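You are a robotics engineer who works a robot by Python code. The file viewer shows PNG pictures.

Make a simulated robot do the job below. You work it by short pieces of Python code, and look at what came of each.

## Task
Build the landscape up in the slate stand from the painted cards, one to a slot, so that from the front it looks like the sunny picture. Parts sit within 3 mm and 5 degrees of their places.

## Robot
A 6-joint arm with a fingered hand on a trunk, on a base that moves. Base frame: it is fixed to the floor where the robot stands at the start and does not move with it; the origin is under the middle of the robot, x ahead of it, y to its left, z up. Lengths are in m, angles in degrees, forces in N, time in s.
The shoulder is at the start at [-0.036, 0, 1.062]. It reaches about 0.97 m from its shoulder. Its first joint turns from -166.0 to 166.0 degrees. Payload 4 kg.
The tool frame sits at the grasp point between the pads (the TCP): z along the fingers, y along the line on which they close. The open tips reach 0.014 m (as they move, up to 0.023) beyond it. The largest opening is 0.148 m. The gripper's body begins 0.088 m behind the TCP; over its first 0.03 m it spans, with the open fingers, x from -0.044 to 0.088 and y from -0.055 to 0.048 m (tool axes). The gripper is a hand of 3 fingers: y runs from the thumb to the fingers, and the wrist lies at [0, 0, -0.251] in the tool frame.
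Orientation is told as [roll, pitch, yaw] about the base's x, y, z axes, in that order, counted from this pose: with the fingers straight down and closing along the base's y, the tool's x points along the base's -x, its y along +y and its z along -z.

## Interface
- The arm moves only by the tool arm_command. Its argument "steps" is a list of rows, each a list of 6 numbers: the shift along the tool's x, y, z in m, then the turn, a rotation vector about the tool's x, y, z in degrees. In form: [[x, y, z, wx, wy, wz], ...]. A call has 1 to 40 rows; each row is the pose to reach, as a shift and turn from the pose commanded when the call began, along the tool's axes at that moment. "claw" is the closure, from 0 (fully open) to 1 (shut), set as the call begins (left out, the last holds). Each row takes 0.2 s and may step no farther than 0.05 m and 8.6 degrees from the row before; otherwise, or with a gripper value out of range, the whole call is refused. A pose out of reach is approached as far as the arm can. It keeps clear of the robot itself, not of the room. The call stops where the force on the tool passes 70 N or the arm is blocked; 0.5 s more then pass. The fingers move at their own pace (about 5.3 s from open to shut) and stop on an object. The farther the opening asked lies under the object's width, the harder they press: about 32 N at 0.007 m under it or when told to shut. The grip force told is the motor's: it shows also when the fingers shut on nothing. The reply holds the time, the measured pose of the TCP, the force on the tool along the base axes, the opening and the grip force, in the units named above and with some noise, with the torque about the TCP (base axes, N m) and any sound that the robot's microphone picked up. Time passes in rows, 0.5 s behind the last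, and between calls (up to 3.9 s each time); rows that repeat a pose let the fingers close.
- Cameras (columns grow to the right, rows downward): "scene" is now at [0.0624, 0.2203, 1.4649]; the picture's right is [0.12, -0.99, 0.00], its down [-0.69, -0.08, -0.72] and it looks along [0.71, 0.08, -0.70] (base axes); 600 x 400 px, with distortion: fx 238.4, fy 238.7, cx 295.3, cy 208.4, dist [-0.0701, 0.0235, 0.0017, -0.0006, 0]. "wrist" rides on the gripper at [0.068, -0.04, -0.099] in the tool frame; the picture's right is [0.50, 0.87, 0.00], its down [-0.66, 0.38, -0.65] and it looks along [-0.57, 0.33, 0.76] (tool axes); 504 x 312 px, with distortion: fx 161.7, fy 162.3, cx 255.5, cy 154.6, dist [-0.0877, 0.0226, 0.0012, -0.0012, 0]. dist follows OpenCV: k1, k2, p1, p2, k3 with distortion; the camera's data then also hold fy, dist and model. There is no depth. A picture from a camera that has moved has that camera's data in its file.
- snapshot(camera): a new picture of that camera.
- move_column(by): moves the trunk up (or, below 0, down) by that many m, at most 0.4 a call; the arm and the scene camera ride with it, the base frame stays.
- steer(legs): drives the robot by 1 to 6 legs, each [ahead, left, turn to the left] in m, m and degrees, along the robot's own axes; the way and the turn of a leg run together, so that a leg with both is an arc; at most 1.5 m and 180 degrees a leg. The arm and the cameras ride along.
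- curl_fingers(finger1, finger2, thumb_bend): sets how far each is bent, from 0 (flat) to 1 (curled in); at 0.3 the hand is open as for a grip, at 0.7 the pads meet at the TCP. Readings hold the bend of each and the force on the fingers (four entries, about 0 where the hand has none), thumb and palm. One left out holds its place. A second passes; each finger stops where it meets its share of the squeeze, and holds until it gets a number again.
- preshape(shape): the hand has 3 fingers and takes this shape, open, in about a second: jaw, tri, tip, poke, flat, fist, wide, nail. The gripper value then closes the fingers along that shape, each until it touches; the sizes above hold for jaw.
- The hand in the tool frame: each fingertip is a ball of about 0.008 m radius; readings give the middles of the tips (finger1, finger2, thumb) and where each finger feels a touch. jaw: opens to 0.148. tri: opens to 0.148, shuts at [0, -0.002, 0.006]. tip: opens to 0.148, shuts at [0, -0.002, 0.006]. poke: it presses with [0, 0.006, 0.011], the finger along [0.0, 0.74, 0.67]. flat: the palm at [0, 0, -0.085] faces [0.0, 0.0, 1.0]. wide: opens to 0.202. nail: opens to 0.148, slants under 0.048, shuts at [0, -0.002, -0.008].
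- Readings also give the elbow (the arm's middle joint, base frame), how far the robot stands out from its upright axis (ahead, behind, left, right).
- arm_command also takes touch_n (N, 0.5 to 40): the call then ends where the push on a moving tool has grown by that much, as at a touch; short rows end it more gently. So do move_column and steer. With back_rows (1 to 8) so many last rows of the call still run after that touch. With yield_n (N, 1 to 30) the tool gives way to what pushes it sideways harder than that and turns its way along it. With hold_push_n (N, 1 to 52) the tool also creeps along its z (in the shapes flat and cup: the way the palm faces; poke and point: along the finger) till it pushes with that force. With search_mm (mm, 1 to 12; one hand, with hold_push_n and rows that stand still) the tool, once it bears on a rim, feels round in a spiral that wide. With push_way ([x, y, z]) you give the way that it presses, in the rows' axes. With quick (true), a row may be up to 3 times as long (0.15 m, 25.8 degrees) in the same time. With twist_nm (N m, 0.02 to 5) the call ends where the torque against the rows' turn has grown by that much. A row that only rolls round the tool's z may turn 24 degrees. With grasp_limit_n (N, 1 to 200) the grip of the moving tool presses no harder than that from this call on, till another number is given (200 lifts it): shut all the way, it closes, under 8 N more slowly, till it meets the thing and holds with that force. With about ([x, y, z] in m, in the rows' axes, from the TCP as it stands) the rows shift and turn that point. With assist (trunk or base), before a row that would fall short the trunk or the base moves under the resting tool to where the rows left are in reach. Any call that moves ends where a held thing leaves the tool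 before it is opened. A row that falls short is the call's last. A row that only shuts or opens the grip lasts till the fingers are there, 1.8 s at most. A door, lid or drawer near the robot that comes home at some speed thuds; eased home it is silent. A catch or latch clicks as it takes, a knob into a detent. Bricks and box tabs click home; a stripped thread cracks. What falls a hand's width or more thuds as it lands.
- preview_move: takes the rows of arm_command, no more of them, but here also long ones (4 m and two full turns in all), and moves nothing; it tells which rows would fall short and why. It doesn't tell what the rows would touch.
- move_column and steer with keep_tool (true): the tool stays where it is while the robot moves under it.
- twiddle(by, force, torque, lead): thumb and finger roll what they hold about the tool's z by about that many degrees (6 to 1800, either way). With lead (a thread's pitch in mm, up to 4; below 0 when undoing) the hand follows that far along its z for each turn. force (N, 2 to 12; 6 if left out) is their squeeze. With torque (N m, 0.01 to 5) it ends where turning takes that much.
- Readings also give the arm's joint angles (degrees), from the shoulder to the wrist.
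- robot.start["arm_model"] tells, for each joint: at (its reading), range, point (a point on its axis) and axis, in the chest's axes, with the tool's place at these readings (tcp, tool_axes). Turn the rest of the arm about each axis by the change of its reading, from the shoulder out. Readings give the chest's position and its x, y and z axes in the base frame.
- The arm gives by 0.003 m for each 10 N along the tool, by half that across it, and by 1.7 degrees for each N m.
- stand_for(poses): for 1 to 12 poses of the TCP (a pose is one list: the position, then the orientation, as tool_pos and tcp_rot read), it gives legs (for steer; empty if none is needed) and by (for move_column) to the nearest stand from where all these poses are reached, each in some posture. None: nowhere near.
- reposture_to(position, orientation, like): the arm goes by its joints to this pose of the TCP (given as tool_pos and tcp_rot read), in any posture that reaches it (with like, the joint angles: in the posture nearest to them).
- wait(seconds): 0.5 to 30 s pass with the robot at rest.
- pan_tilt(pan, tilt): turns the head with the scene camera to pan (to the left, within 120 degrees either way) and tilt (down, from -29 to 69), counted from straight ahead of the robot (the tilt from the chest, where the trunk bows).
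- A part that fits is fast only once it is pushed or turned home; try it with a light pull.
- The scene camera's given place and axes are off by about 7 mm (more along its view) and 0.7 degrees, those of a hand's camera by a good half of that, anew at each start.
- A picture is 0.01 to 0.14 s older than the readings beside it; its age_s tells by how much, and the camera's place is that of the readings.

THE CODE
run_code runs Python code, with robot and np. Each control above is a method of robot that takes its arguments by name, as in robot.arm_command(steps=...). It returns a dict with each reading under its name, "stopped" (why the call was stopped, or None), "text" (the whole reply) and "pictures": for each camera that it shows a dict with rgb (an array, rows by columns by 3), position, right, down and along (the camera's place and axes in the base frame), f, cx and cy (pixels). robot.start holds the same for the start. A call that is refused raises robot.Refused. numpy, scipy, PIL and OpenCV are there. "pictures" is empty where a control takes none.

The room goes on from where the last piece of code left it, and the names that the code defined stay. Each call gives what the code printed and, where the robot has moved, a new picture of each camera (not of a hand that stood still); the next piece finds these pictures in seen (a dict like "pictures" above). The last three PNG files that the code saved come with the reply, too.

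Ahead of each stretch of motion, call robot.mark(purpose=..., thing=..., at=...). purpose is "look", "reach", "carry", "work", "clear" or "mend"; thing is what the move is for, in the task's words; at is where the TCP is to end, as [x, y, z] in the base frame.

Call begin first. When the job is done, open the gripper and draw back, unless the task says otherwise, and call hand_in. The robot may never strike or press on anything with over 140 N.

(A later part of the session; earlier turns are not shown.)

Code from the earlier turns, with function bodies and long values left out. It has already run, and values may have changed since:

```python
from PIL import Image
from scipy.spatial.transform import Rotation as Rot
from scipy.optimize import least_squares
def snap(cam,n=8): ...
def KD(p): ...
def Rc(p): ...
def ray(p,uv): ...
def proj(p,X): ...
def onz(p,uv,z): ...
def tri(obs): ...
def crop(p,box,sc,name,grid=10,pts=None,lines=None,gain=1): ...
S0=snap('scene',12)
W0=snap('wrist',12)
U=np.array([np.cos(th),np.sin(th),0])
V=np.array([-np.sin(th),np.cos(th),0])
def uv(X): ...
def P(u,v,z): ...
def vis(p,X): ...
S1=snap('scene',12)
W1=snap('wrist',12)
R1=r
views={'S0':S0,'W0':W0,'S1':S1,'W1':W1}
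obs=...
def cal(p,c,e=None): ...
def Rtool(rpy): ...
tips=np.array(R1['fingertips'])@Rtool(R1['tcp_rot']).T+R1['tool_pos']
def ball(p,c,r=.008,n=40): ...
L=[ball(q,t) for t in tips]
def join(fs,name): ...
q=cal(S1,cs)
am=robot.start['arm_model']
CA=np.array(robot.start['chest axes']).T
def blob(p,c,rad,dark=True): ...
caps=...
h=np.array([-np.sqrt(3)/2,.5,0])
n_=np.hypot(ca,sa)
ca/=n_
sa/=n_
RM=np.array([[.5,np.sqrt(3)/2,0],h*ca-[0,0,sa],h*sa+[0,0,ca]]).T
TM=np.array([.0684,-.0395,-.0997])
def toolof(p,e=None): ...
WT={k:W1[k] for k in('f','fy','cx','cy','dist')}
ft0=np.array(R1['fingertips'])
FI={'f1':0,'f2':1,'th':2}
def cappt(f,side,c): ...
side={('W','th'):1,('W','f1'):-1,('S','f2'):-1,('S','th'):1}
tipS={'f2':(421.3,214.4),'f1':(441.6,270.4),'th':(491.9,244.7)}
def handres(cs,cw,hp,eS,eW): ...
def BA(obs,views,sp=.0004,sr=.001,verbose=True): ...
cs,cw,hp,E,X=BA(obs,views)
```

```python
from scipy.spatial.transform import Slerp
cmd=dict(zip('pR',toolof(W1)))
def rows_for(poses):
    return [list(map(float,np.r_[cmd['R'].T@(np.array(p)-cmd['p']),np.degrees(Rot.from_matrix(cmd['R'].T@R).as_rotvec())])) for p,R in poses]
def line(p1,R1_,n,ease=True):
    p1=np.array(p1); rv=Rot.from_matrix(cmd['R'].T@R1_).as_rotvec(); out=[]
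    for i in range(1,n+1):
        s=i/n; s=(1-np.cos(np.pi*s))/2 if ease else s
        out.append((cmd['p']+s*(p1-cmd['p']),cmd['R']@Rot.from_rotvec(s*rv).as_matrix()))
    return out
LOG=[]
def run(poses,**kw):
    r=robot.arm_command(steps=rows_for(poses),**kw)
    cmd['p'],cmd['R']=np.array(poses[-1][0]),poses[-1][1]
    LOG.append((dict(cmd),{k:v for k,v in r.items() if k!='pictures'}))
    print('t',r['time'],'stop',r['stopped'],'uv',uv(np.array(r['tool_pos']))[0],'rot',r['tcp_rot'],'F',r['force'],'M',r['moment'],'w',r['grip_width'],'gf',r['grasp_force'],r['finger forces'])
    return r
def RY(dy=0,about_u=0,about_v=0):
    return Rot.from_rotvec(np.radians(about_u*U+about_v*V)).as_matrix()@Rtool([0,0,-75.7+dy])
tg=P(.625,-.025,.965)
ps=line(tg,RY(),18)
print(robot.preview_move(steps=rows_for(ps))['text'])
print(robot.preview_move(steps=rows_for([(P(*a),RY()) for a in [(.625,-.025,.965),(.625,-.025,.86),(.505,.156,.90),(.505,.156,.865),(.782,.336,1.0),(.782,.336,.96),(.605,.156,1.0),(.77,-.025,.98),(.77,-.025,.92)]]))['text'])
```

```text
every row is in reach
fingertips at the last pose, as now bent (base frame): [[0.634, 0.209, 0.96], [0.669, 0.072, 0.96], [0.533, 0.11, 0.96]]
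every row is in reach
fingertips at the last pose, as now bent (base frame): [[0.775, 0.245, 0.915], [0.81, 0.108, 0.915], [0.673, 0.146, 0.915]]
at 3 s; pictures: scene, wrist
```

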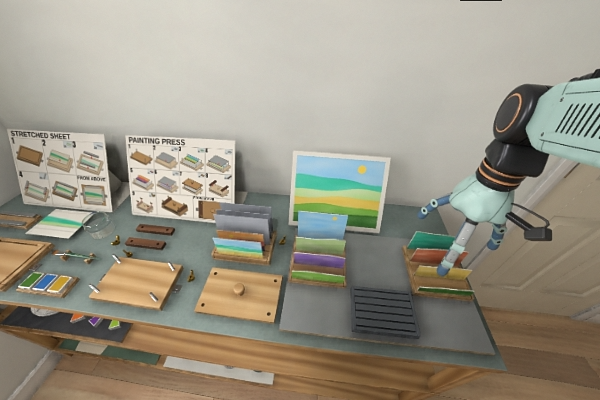

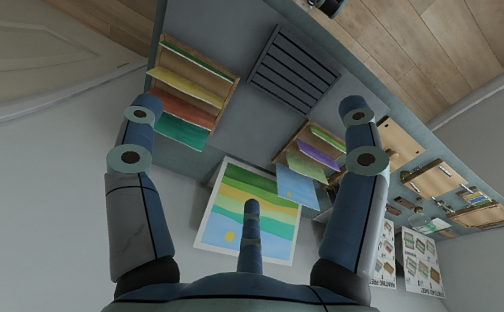

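```python
robot.mark(purpose='reach',thing='dark green card',at=P(.625,-.025,.865))
r=run(line(tg,RY(),19),claw=0.78)
print(r['text']); R2=r
S2=snap('scene',10); W2=snap('wrist',12)
print(uv(toolof(W2)[0]),np.degrees(Rot.from_matrix(toolof(W2)[1]@cmd['R'].T).as_rotvec()))
crop(W2,(0,0,504,312),3,'a.png',gain=1.3,grid=20,pts=proj(cal(W2,cw),[X[n] for n in('dgR','dgL','yR','yL','redL','tealL','tealR','boardFR','tableFR')]))
```

```text
t 6.5 stop None uv [ 0.6252 -0.0244  0.9641] rot [-0.2, 0.4, -75.7] F [-0.7, -0.3, -0.3] M [0.0, 0.02, -0.03] w 0.0329 gf 0.0 [0.1, 0.0, 0.1, 0.0, 0.1, 0.0]
time: 6.5
tool_pos: [0.6119, 0.1308, 0.9641]
tcp_rot: [-0.2, 0.4, -75.7]
force: [-0.7, -0.3, -0.3]
moment: [0.0, 0.02, -0.03]
grip_width: 0.0329
grasp_force: 0.0
shape: jaw
bend: [0.61, 0.61, 0.61]
finger forces: [0.1, 0.0, 0.1, 0.0, 0.1, 0.0]
fingertips: [[0.0213, 0.0117, 0.0058], [-0.0208, 0.0122, 0.0068], [0.0004, -0.0242, 0.0056]]
joint angles: [22.2, 15.6, 0.0, 100.7, 4.9, 54.8, -24.9]
elbow: [0.3133, 0.1835, 1.3845]
joints allow a turn about the tool's z of: [190.0, -140.0]
trunk travel left (down, up): [-0.214, 0.103]
robot x, y, heading: [0.1563, 0.1925, 14.0]
stands out: [0.484, 0.305, 0.331, 0.26]
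chest position: [0.0911, 0.1783, 1.0676]
chest axes: [[0.9547, 0.2418, -0.1734], [-0.2455, 0.9694, 0.0001], [0.1681, 0.0425, 0.9849]]
head pan, tilt: [6.7, 44.3]
[[ 0.6251 -0.0256  0.9656]] [0.3084 0.2883 0.0189]
at 7 s; pictures: scene, wrist, a.png
```

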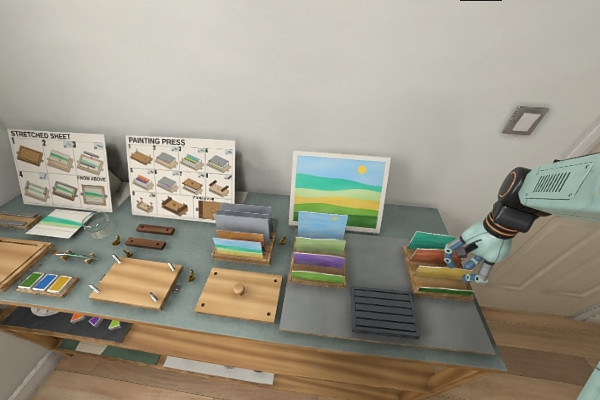

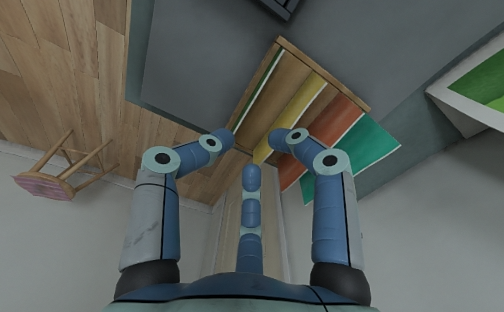

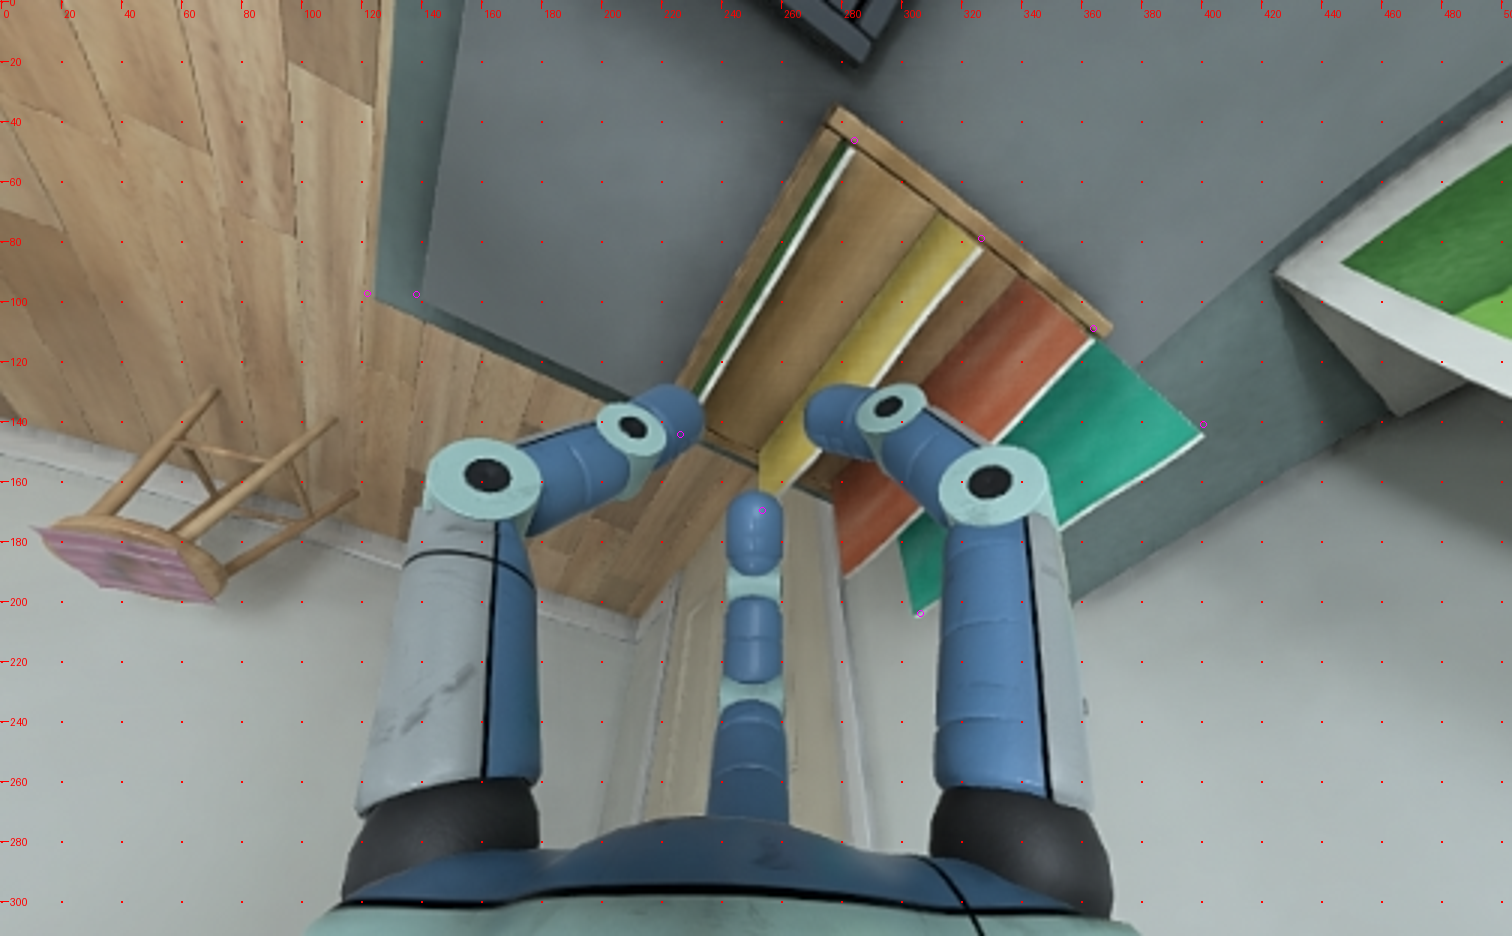

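```python
print(R2['pictures'].keys())
for p in [R2['pictures'].get('wrist')]+W2['all'][::4]+[seen['wrist']]:
    if p: print(uv(toolof(p)[0]),np.degrees(Rot.from_matrix(toolof(p)[1]@cmd['R'].T).as_rotvec()),p['age_s'])
crop(W2,(240,0,440,160),8,'a.png',gain=1.5); crop(W2,(110,85,360,215),7,'b.png',gain=1.5); crop(S2,(395,215,515,310),12,'c.png',gain=1.3)
```

```text
dict_keys([])
[[ 0.6251 -0.0256  0.9656]] [0.3084 0.2883 0.0189] 0.045
[[ 0.6251 -0.0256  0.9656]] [0.3084 0.2883 0.0189] 0.045
[[ 0.6251 -0.0256  0.9656]] [0.3084 0.2883 0.0189] 0.045
[[ 0.6251 -0.0256  0.9656]] [0.3084 0.2883 0.0189] 0.045
at 7 s; pictures: a.png, b.png, c.png
```

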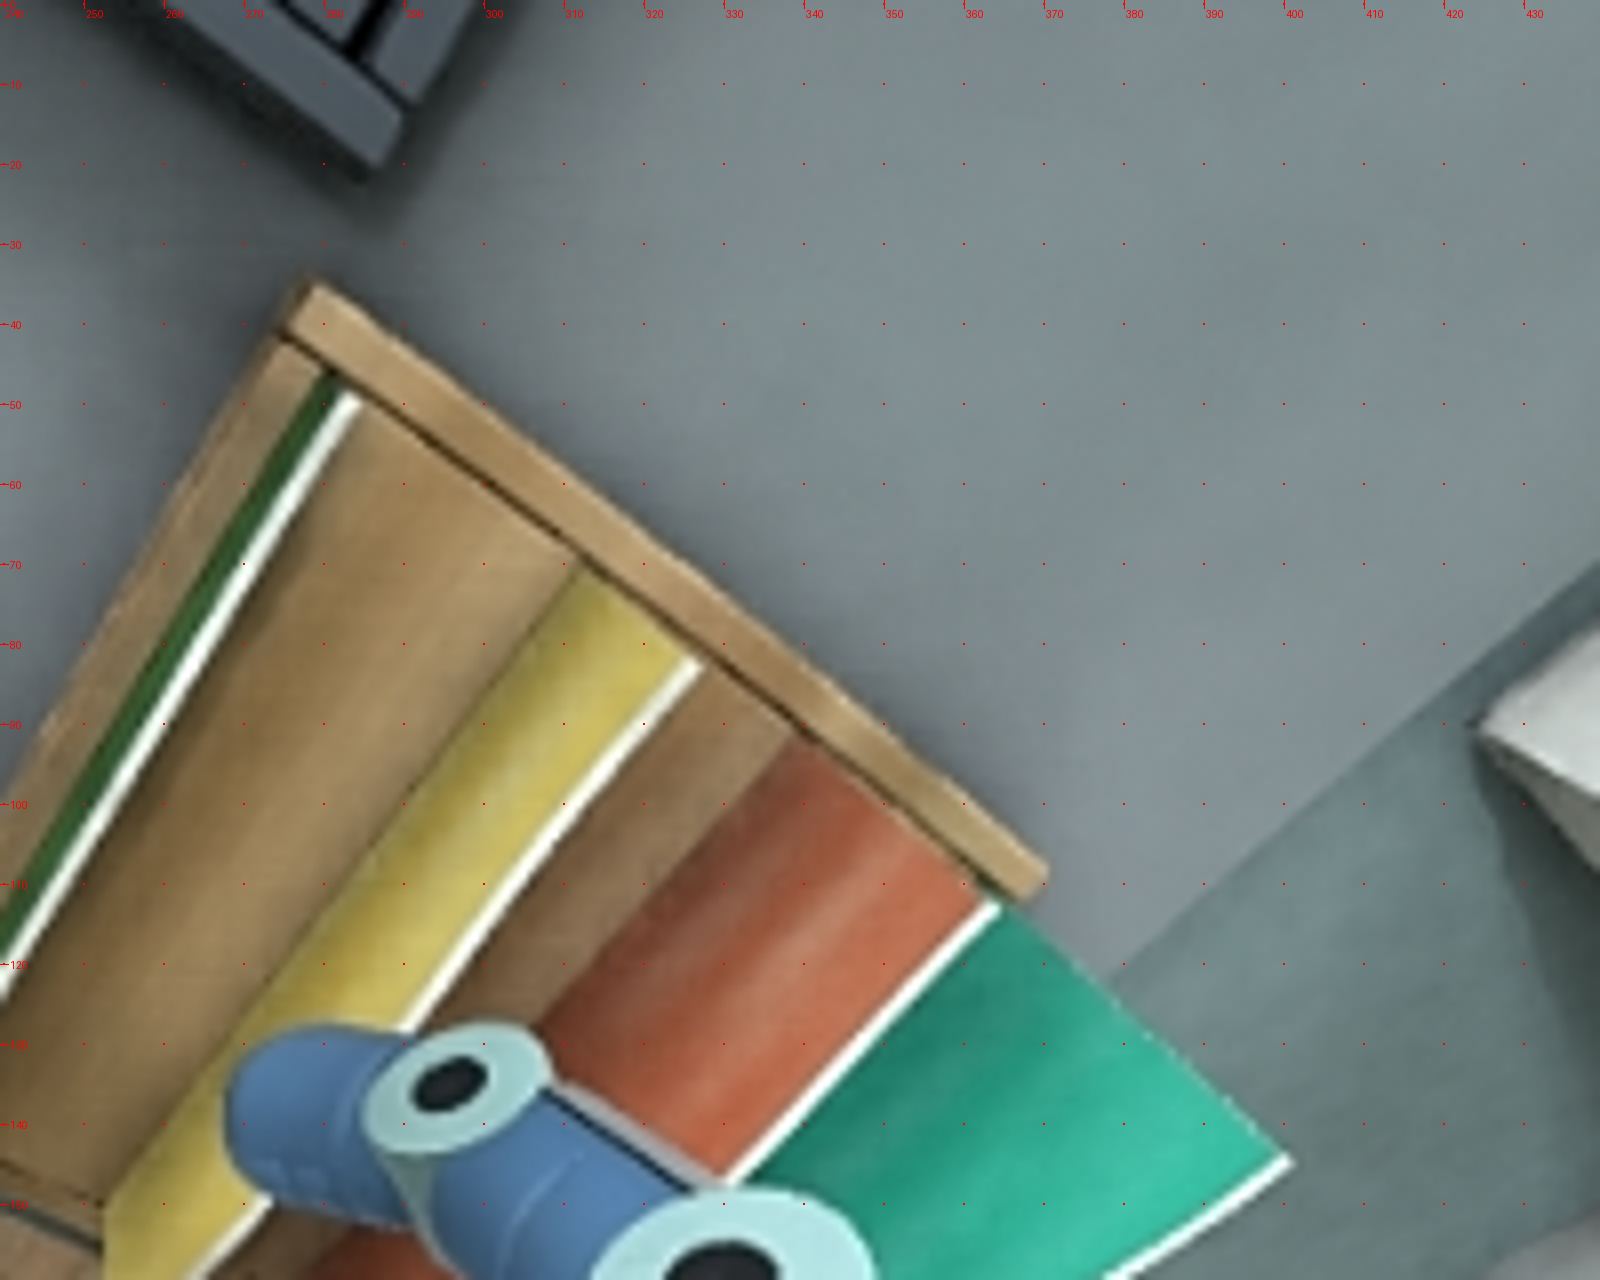

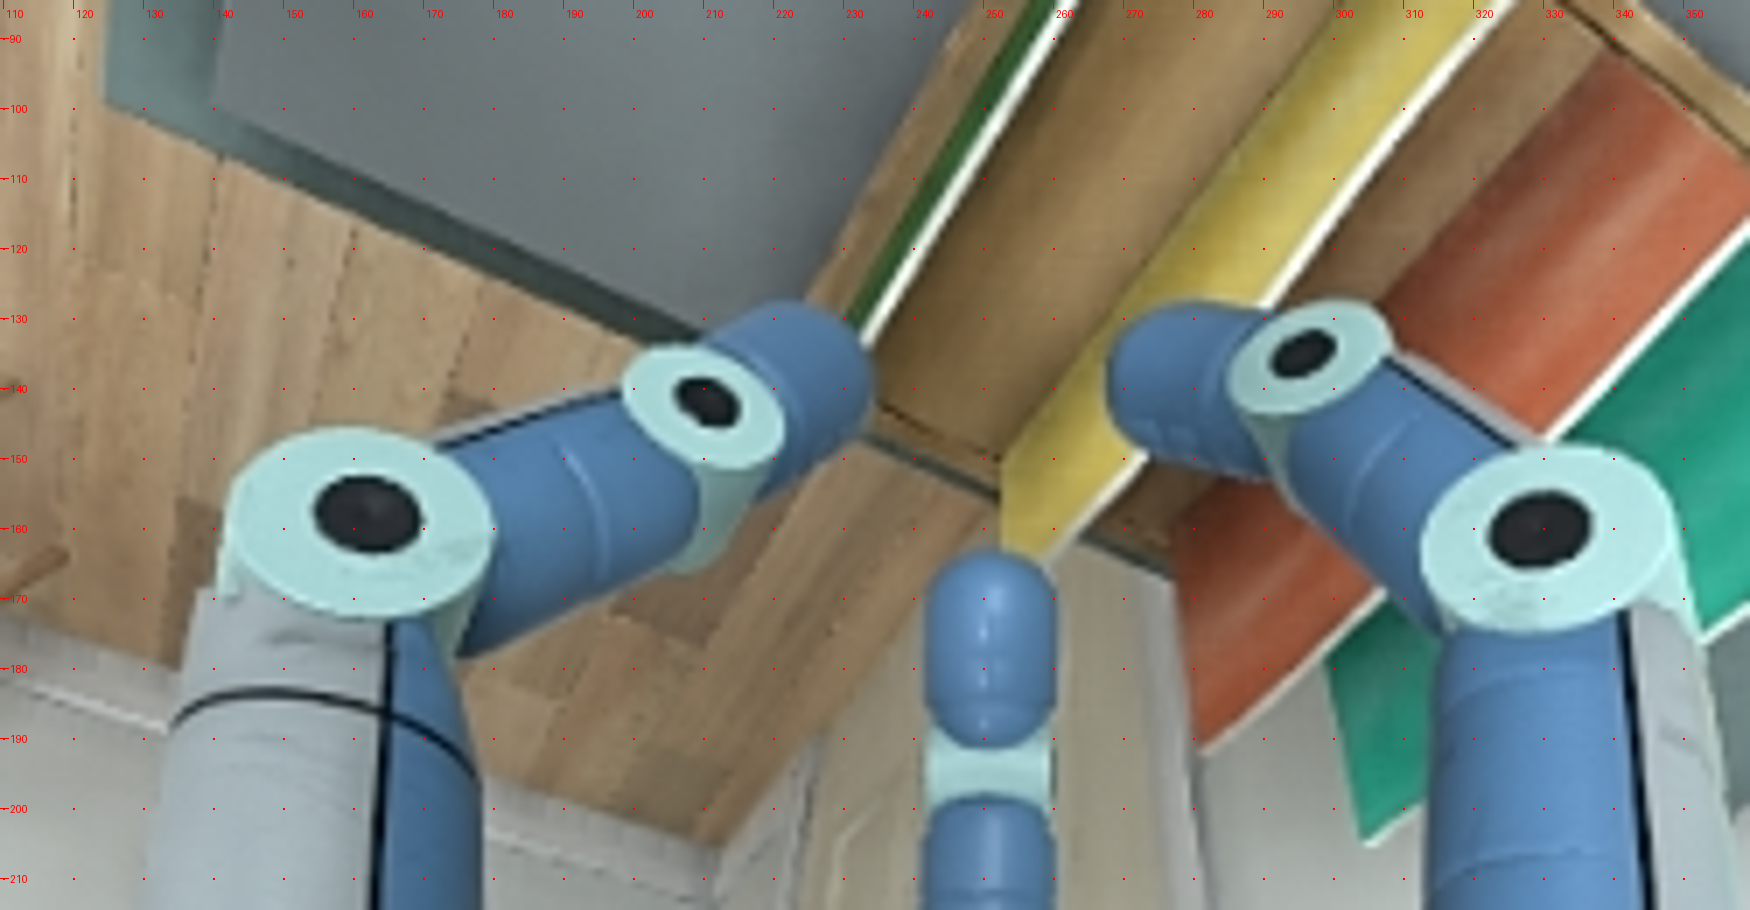

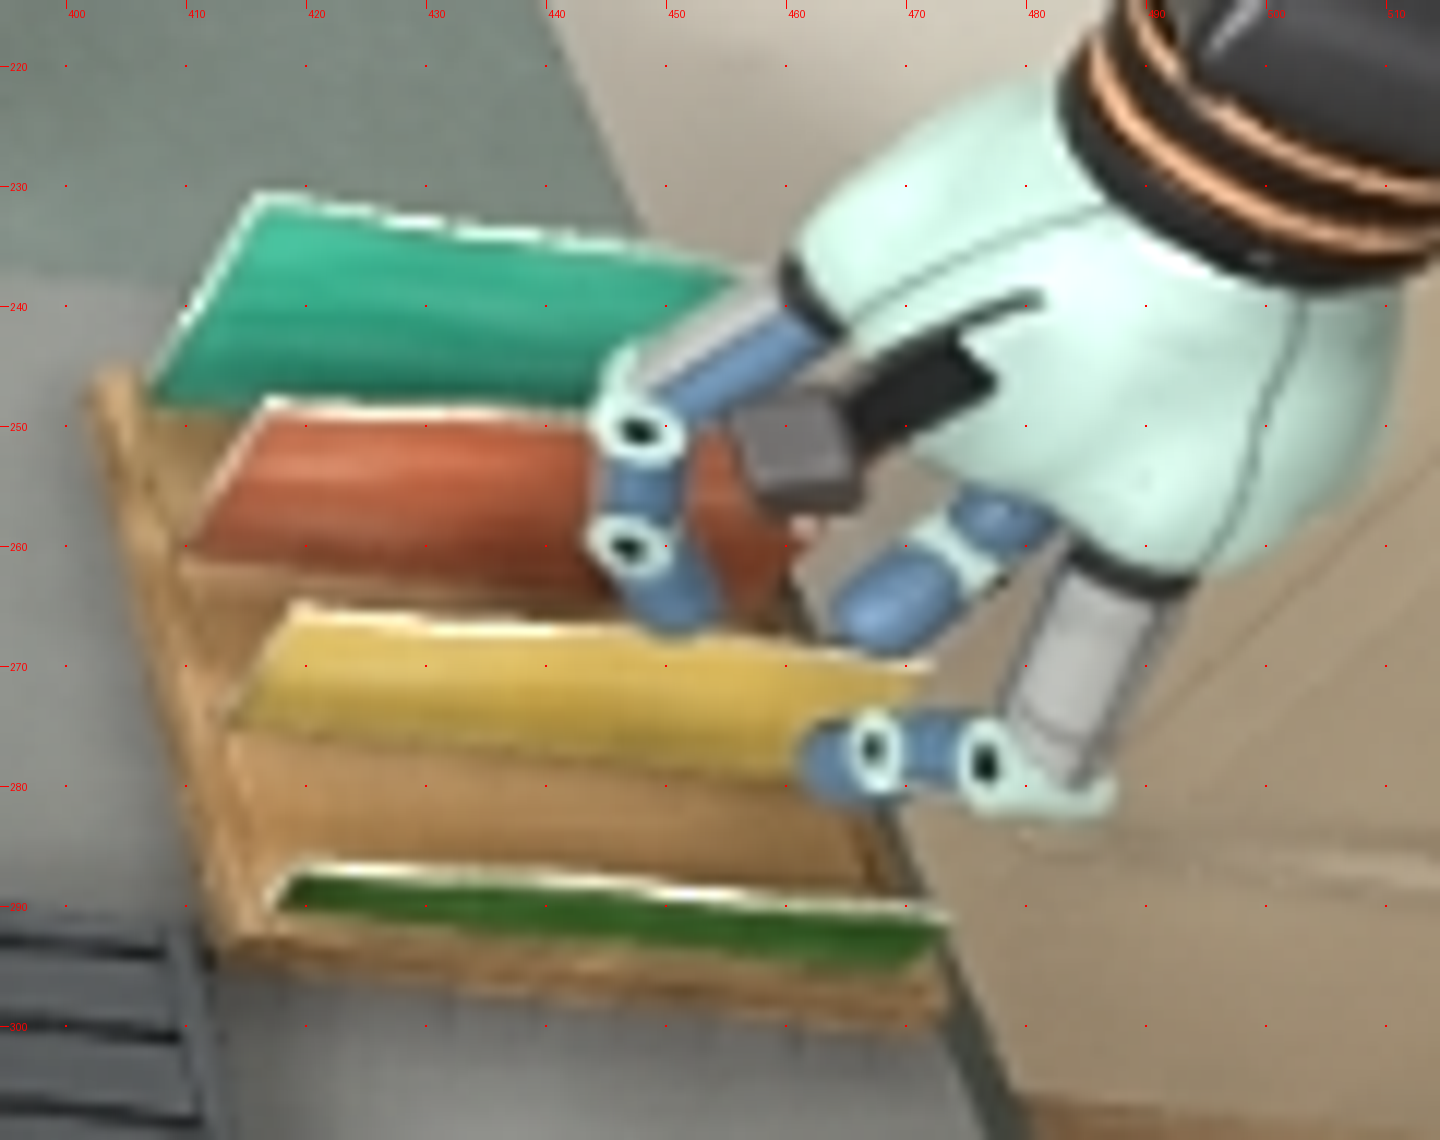

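```python
views['W2']=W2
for n,o in {'dgL':(283.4,48.8),'yL':(326.2,81.9),'redL':(363.4,112.4),'tealL':(400.3,144.2),'tealR':(304.4,205.1),'boardFR':(139.6,99.8),'tableFR':(124.2,98.8),'s6R':(283.2,6.6)}.items(): obs[n]['W2']=o
obs['redR']={'S0':(352.3,197.8),'S1':(468,251.4),'W2':(281,191.7)}
obs['picBR']={'S0':(287,198.7),'W0':(286.7,207.7),'S1':(379,232.6),'W1':(224.8,155.2),'W2':(424.3,90.5)}
obs['rrBL']={'W1':(211.8,134.8),'W2':(370.6,108.3),'S1':(402.7,245.2)}
obs['rrFL']={'W1':(240.2,77.3),'W2':(279.4,34.6)}
ft2=np.array(R2['fingertips']); r2=np.hypot(ft2[:,0],ft2[:,1]).mean(); z2=ft2[:,2].mean()
handres0=handres
sil={'th':[(223,127.4),(230.7,130.8),(234.4,139),(231.8,146.7)],'f1':[(279,127.5),(271,130.6),(267.5,138),(271,145.5)],'f2':[(251,162.9),(244.2,166),(257.7,166),(241.6,174),(260.5,174)]}
tipS2={'f1':(450.6,264.1),'f2':(467.9,265.7),'th':(465,278.2)}
def handres(cs,cw,hp,eS,eW):
    res=list(handres0(cs,cw,hp,eS,eW)); qw=cal(WT,cw); ds=[]
    for f,pts in sil.items():
        c=ft2[FI[f]]-qw['position']; ds+=list(np.linalg.norm(np.cross(ray(qw,pts),c),axis=1))
    ds=np.array(ds); res+=list((ds-ds.mean())/.0004)+[(ds.mean()-.008)/.0005]
    pt,Rt=toolof(W2); qs=cal(S2,cs,eS)
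    for f,o in tipS2.items(): res+=list((proj(qs,pt+Rt@ft2[FI[f]])[0]-o)/.45)
    return np.array(res)
cs,cw,hp,E,X=BA(obs,views)
def onu(p,pts,u0):
    d=ray(p,pts); t=(u0-p['position']@U)/(d@U); return p['position']+d*t[:,None]
```

```text
cost 81.55643886636942 310 140
cs [ 0.0179 -0.0028 -0.0041  0.0124 -0.0018 -0.0015] [0.0021 0.0015 0.0018 0.0022 0.0024 0.0018]
cw [ 0.0037 -0.0066 -0.0032  0.0027  0.0013 -0.0056] [0.0003 0.0004 0.0008 0.0017 0.0017 0.0008]
hp [ 0.0758  0.0104 -0.0182  0.0651  0.0093 -0.0473  0.0817  0.0052] [0.0008 0.0009 0.0012 0.0007 0.0011 0.001  0.0006 0.0008]
[[-0.0001  0.0002  0.0001  0.0004 -0.      0.001 ]
 [ 0.0001  0.      0.0002  0.0002  0.0003  0.0001]
 [ 0.0002 -0.0002 -0.0001 -0.0004 -0.0002 -0.0009]
 [-0.     -0.0021  0.0001 -0.0006 -0.0026 -0.0006]
 [-0.      0.0006 -0.0002  0.0002  0.0005  0.0006]]
[ 0.4  0.9  1.4  0.6  0.6  1.5  0.2  1.9 -0.  -0.1  2.6  0.3 -0.8 -0.2  2.5  0.3 -1.5 -3.6 -2.2 -0.3 -2.3  3.4  1.7  0.5  1.6  0.3 -0.8  0.2 -0.1
 -1.7]
tableFR [ 0.4477 -0.1351  0.8183] [0.0007 0.0007 0.0011]
boardFR [ 0.4773 -0.1146  0.8314] [0.0007 0.0008 0.001 ]
boardFL [0.4801 0.421  0.8314] [0.001  0.0014 0.0011]
dgR [ 0.6218 -0.1019  0.8673] [0.001  0.0008 0.0016]
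dgL [0.6225 0.0471 0.8622] [0.0007 0.0007 0.0016]
yR [ 0.6706 -0.1024  0.8965] [0.0014 0.0009 0.0018]
yL [0.6707 0.0468 0.8952] [0.0009 0.0007 0.0015]
redL [0.7207 0.0463 0.9093] [0.0013 0.0008 0.0016]
tealL [0.7672 0.0459 0.9331] [0.0015 0.0008 0.0014]
tealR [ 0.7637 -0.1019  0.9245] [0.0018 0.001  0.0015]
gR [0.6238 0.2572 0.8796] [0.001  0.0012 0.0015]
gL [0.6218 0.4059 0.8818] [0.0029 0.0022 0.0044]
pR [0.6732 0.2564 0.895 ] [0.0011 0.0013 0.0016]
pL [0.6729 0.4066 0.8987] [0.0012 0.0017 0.0017]
lgR [0.7217 0.2568 0.915 ] [0.0013 0.0014 0.0017]
lgL [0.722  0.4064 0.9108] [0.0013 0.0018 0.0018]
skyR [0.779  0.2563 0.9657] [0.0013 0.0014 0.0014]
skyL [0.7795 0.4058 0.9656] [0.0013 0.0019 0.0014]
sun2 [0.777  0.294  0.9492] [0.0014 0.0016 0.0016]
sun [0.9548 0.2083 1.0149] [0.0023 0.0017 0.0015]
picTR [0.975  0.1192 1.0558] [0.0024 0.0013 0.0015]
picTL [0.9806 0.4465 1.0545] [0.0023 0.0025 0.0017]
s1R [0.5032 0.0782 0.8512] [0.0007 0.0008 0.0013]
s1L [0.5034 0.2286 0.8523] [0.0008 0.001  0.0013]
s6R [0.6021 0.0775 0.8517] [0.0006 0.0007 0.0013]
s6L [0.6029 0.2281 0.8523] [0.0009 0.0011 0.0013]
redR [ 0.72   -0.1026  0.9142] [0.0026 0.0017 0.0025]
picBR [0.8457 0.1197 0.8256] [0.0019 0.0013 0.002 ]
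rrBL [0.7805 0.0549 0.8452] [0.0022 0.0009 0.0025]
rrFL [0.6154 0.0566 0.8273] [0.001  0.0009 0.0058]
at 7 s; pictures: none, as the robot has not moved
```

```python
r=run(line(P(.6255,-.0265,.888),RY(),7),claw=0.81)
R3=r; W3=snap('wrist',12); S3=snap('scene',6)
def perr(W): 
    p,R=toolof(W); print('cam tool',uv(p)[0],'cmd',uv(cmd['p'])[0],'rot err(u,v,z)',uv(np.degrees(Rot.from_matrix(R@cmd['R'].T).as_rotvec()))[0])
perr(W3); print(r['fingertips'])
crop(W3,(130,0,450,240),5,'a.png',gain=1.4,pts=proj(cal(W3,cw),[X[n] for n in('dgR','dgL','yR','yL','redL','tealL','tealR','boardFR','tableFR')]))
```

```text
t 8.2 stop None uv [ 0.626  -0.0267  0.8904] rot [-0.1, 0.3, -75.6] F [0.3, 1.2, 0.3] M [0.01, -0.02, 0.01] w 0.0295 gf 0.1 [0.1, 0.0, 0.0, 0.0, 0.0, 0.0]
cam tool [ 0.6265 -0.0256  0.8894] cmd [ 0.6255 -0.0265  0.888 ] rot err(u,v,z) [0.3079 0.1506 0.2097]
[[0.0191, 0.0107, 0.0056], [-0.019, 0.011, 0.0061], [0.0004, -0.0221, 0.0057]]
at 8 s; pictures: scene, wrist, a.png
```

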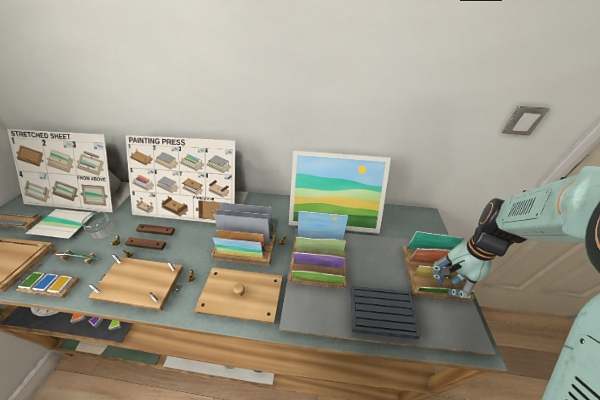

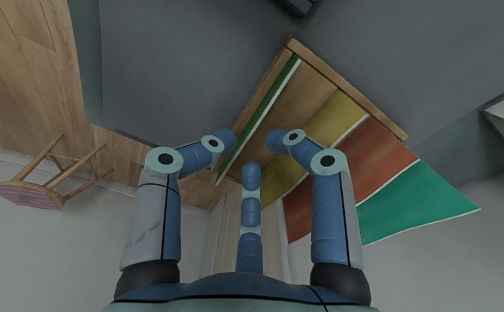

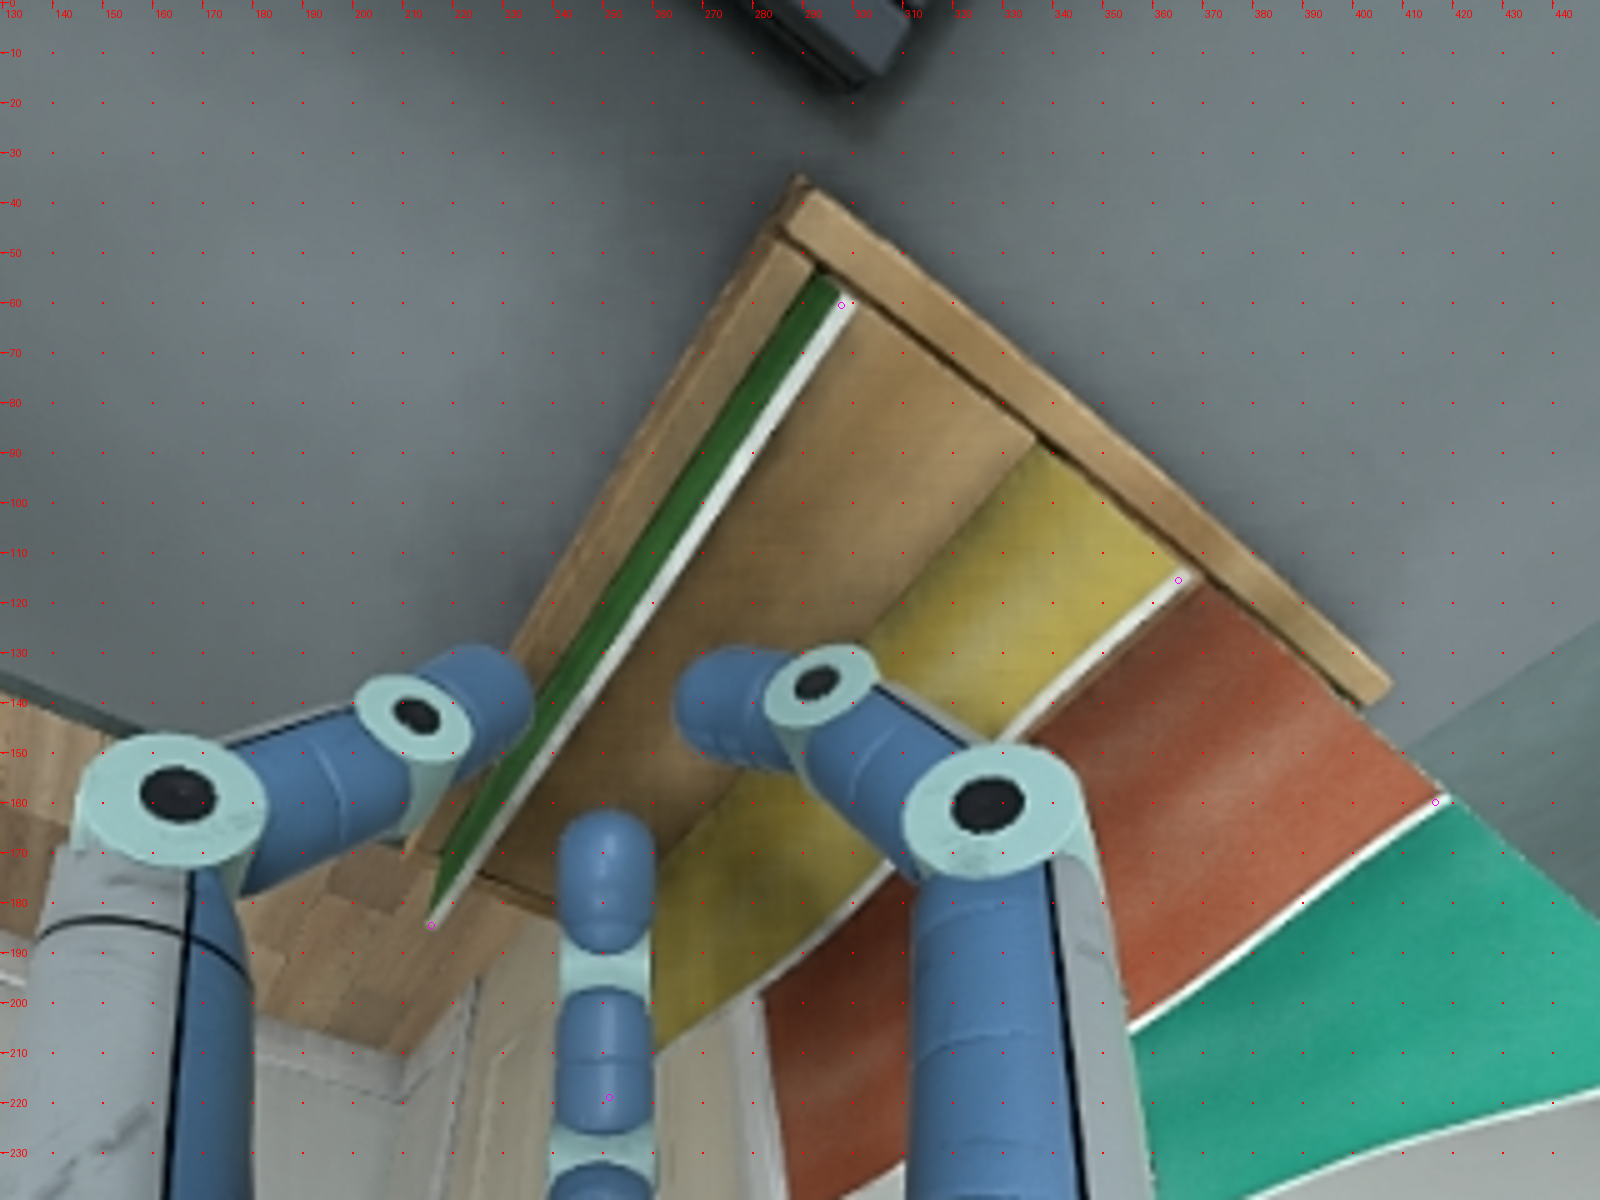

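```python
crop(W3,(270,0,350,100),10,'t1.png',gain=1.7);crop(W3,(190,140,260,200),12,'t2.png',gain=2.0);join(['t1.png','t2.png'],'a.png')
crop(W3,(340,85,504,255),8,'b.png',gain=1.5);crop(W3,(60,90,160,160),10,'c.png',gain=2.0)
```

```text
at 8 s; pictures: a.png, b.png, c.png
```

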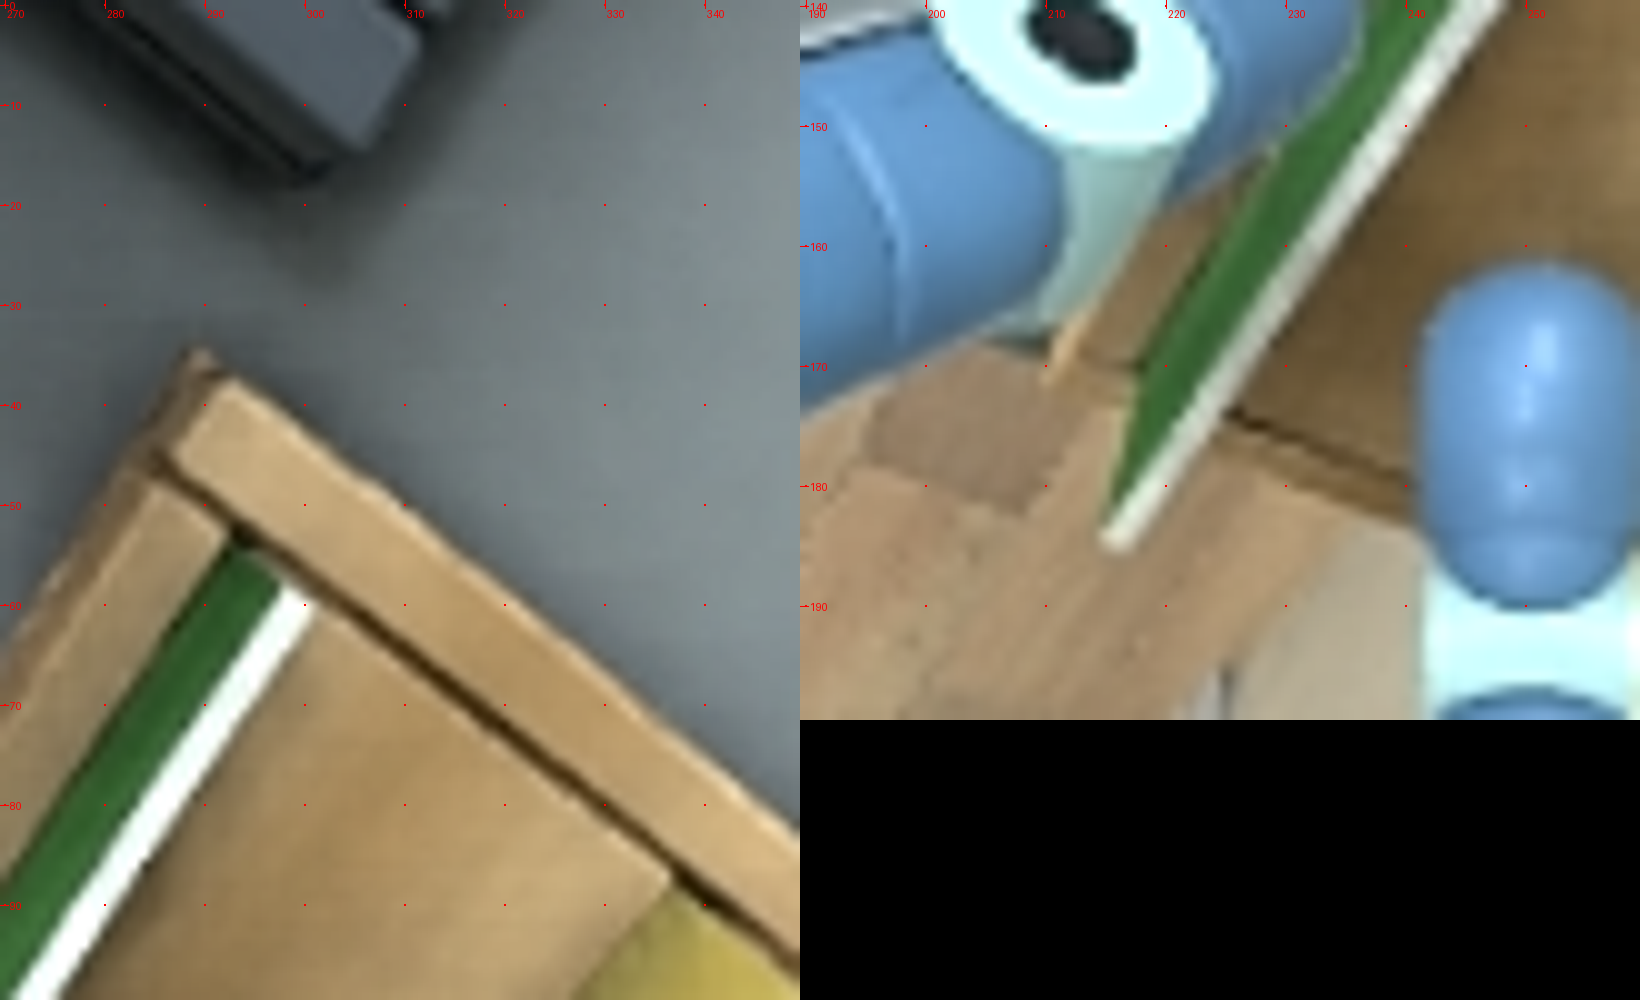

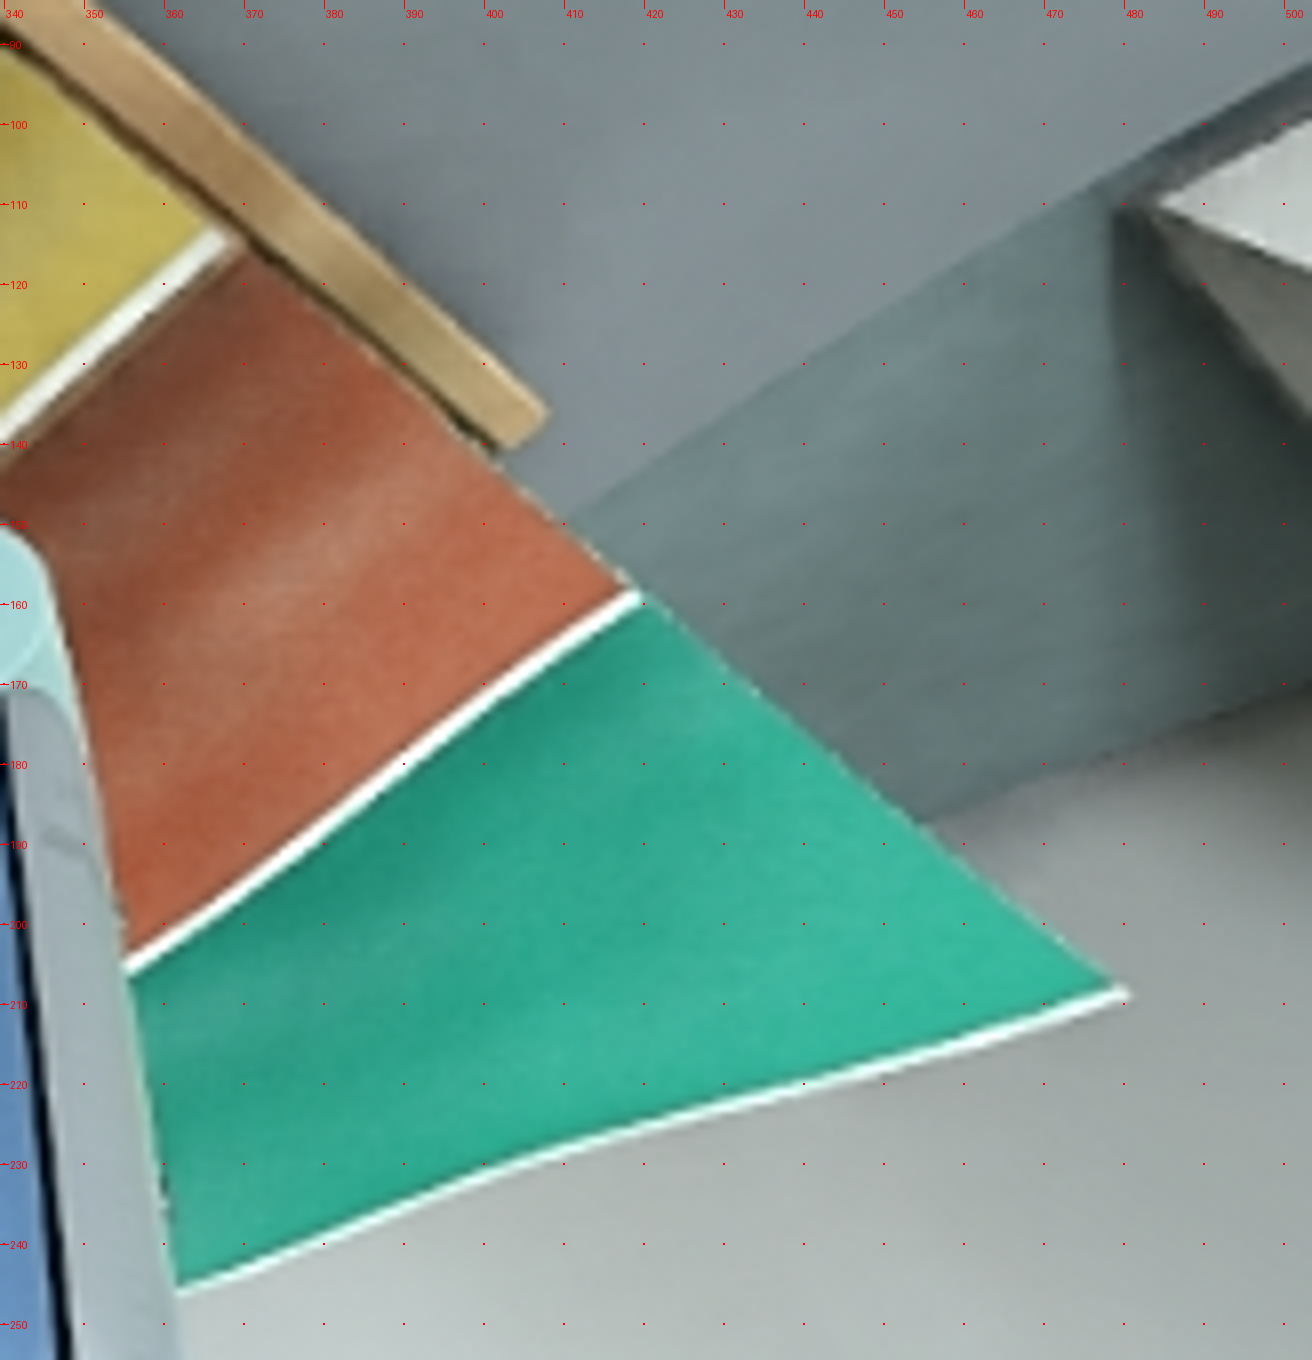

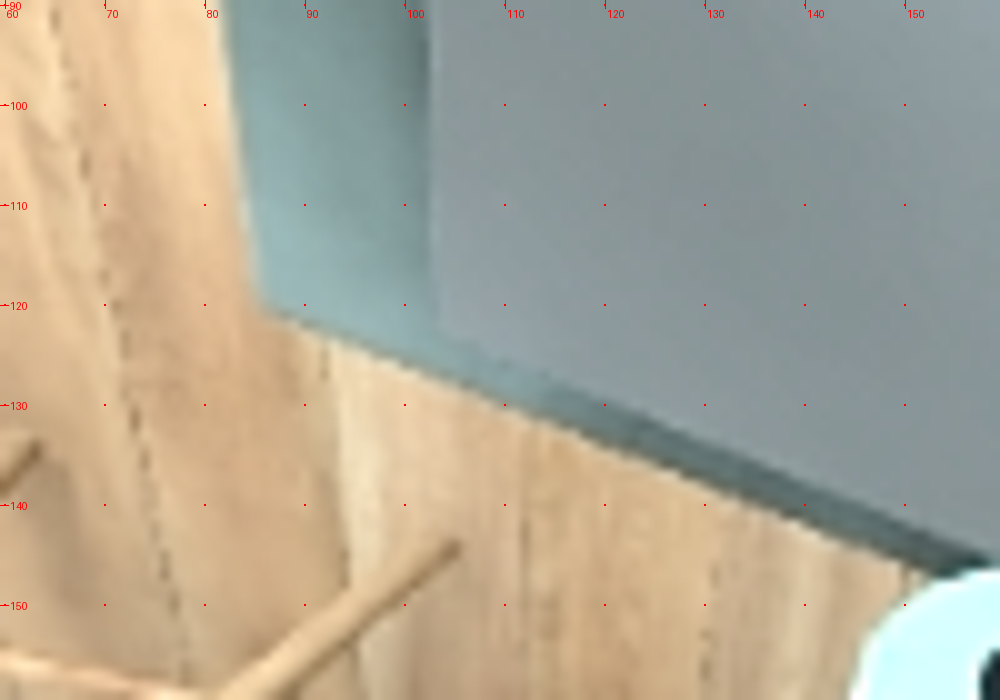

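```python
views['W3']=W3
for n,o in {'dgL':(299.6,58.9),'dgR':(215.6,184.9),'yL':(367.1,113.7),'redL':(419.3,158.8),'tealL':(480.3,208.3),'boardFR':(103.2,122.2),'tableFR':(85.5,120),'picBR':(483.8,110),'rrBL':(408.3,136),'rrFL':(293,36.7)}.items(): obs[n]['W3']=o
obs['stBR']={'W1':(246.3,81.7),'W2':(286.9,21),'W3':(305.8,14.8)}
cs,cw,hp,E,X=BA(obs,views,sp=.0008,sr=.002)
q=cal(W3,cw,E[-1]); u0=(X['dgL']@U+X['dgR']@U)/2
print('top',uv(onu(q,[(299.6,58.9),(273,99),(246,140),(230,164),(215.6,184.9)],u0)))
print('base',uv(onu(q,[(292.8,53.4),(270,88.5),(228,154),(218,170)],u0-.0015)))
print('thick',uv(onz(q,[(298.1,57.9),(301.1,59.9)],X['dgL'][2])))
print('rack',uv(onz(q,[(285,47.7),(292.4,52.8),(336.7,87.1),(280,71),(222,162)],.847)))
print('tool',uv(toolof(W3,E[-1])[0]))
```

```text
cost 84.46863073071012 342 149
cs [ 0.018  -0.0023 -0.003   0.0132 -0.0017 -0.0009] [0.0024 0.002  0.0023 0.0029 0.0029 0.0023]
cw [ 0.0036 -0.0065 -0.0026  0.0033  0.0017 -0.0054] [0.0003 0.0004 0.0009 0.0021 0.002  0.0008]
hp [ 0.0754  0.0104 -0.0183  0.0647  0.0096 -0.0474  0.0815  0.0052] [0.0008 0.001  0.0013 0.0007 0.0011 0.001  0.0006 0.0008]
[[-0.0002  0.0004  0.0001  0.0004 -0.0001  0.0012]
 [ 0.0004  0.0003  0.0004  0.0003  0.0003  0.0001]
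 [ 0.0004 -0.0004 -0.0001 -0.0003 -0.0003 -0.0011]
 [-0.0007 -0.0017 -0.0001 -0.0014 -0.0053 -0.0017]
 [ 0.0002  0.0013 -0.0003  0.0002  0.0007  0.0007]
 [-0.     -0.0011  0.0003 -0.0003  0.0007  0.0005]]
[ 0.5  0.8  1.4  0.6  0.6  1.6  0.3  2.  -0.2 -0.   2.3  0.2 -0.7  0.1  2.2  0.2 -1.3 -3.3 -2.1 -0.3 -2.3  3.3  1.6  0.5  2.   0.4 -0.3  0.2  0.3
 -1.6]
tableFR [ 0.4484 -0.1348  0.8179] [0.0008 0.0008 0.0011]
boardFR [ 0.4778 -0.114   0.8308] [0.0008 0.0008 0.0011]
boardFL [0.481  0.421  0.8309] [0.0012 0.0017 0.0011]
dgR [ 0.6212 -0.1012  0.869 ] [0.0008 0.0009 0.0013]
dgL [0.6228 0.0472 0.8618] [0.0007 0.0007 0.0016]
yR [ 0.671  -0.1022  0.8962] [0.0015 0.001  0.0018]
yL [0.6715 0.0469 0.8941] [0.001  0.0008 0.0013]
redL [0.721  0.0466 0.9092] [0.001  0.0008 0.0011]
tealL [0.7669 0.0463 0.9333] [0.0011 0.0009 0.0011]
tealR [ 0.7643 -0.1017  0.9239] [0.0018 0.001  0.0016]
gR [0.6244 0.2571 0.8794] [0.0011 0.0013 0.0016]
gL [0.6222 0.4056 0.8819] [0.003  0.0024 0.0046]
pR [0.6737 0.2563 0.8948] [0.0012 0.0014 0.0016]
pL [0.6736 0.4064 0.8983] [0.0014 0.0018 0.0017]
lgR [0.7221 0.2566 0.915 ] [0.0014 0.0015 0.0017]
lgL [0.7226 0.4061 0.9105] [0.0015 0.0019 0.0018]
skyR [0.7792 0.2561 0.9656] [0.0014 0.0015 0.0014]
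skyL [0.7798 0.4054 0.9655] [0.0015 0.0021 0.0015]
sun2 [0.7772 0.2937 0.9491] [0.0016 0.0017 0.0016]
sun [0.9546 0.2081 1.015 ] [0.0024 0.0017 0.0016]
picTR [0.9748 0.1191 1.0557] [0.0024 0.0014 0.0015]
picTL [0.9804 0.4458 1.0545] [0.0025 0.0026 0.0019]
s1R [0.5037 0.0784 0.8509] [0.0008 0.0009 0.0014]
s1L [0.5041 0.2286 0.8519] [0.001  0.0012 0.0014]
s6R [0.6026 0.0777 0.8515] [0.0008 0.0008 0.0013]
s6L [0.6036 0.2281 0.8519] [0.001  0.0013 0.0014]
redR [ 0.721  -0.1029  0.9132] [0.0027 0.0017 0.0025]
picBR [0.8459 0.1199 0.8255] [0.0017 0.0013 0.0016]
rrBL [0.78   0.0552 0.846 ] [0.0017 0.001  0.0017]
rrFL [0.6159 0.0568 0.8319] [0.002  0.0013 0.0115]
stBR [0.6134 0.0713 0.8444] [0.0009 0.0012 0.0049]
top [[ 0.622   0.0472  0.8643]
 [ 0.622   0.0145  0.8656]
 [ 0.622  -0.0292  0.8672]
 [ 0.622  -0.0638  0.8675]
 [ 0.622  -0.1053  0.8659]]
base [[ 0.6205  0.0472  0.8452]
 [ 0.6205  0.0151  0.8448]
 [ 0.6205 -0.0734  0.8428]
 [ 0.6205 -0.1049  0.8425]]
thick [[0.6214 0.0471 0.8618]
 [0.624  0.0472 0.8618]]
rack [[ 0.6127  0.0472  0.847 ]
 [ 0.6196  0.0474  0.847 ]
 [ 0.6686  0.0472  0.847 ]
 [ 0.6191  0.0317  0.847 ]
 [ 0.6184 -0.0849  0.847 ]]
tool [[ 0.6262 -0.0266  0.8897]]
at 8 s; pictures: none, as the robot has not moved
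```

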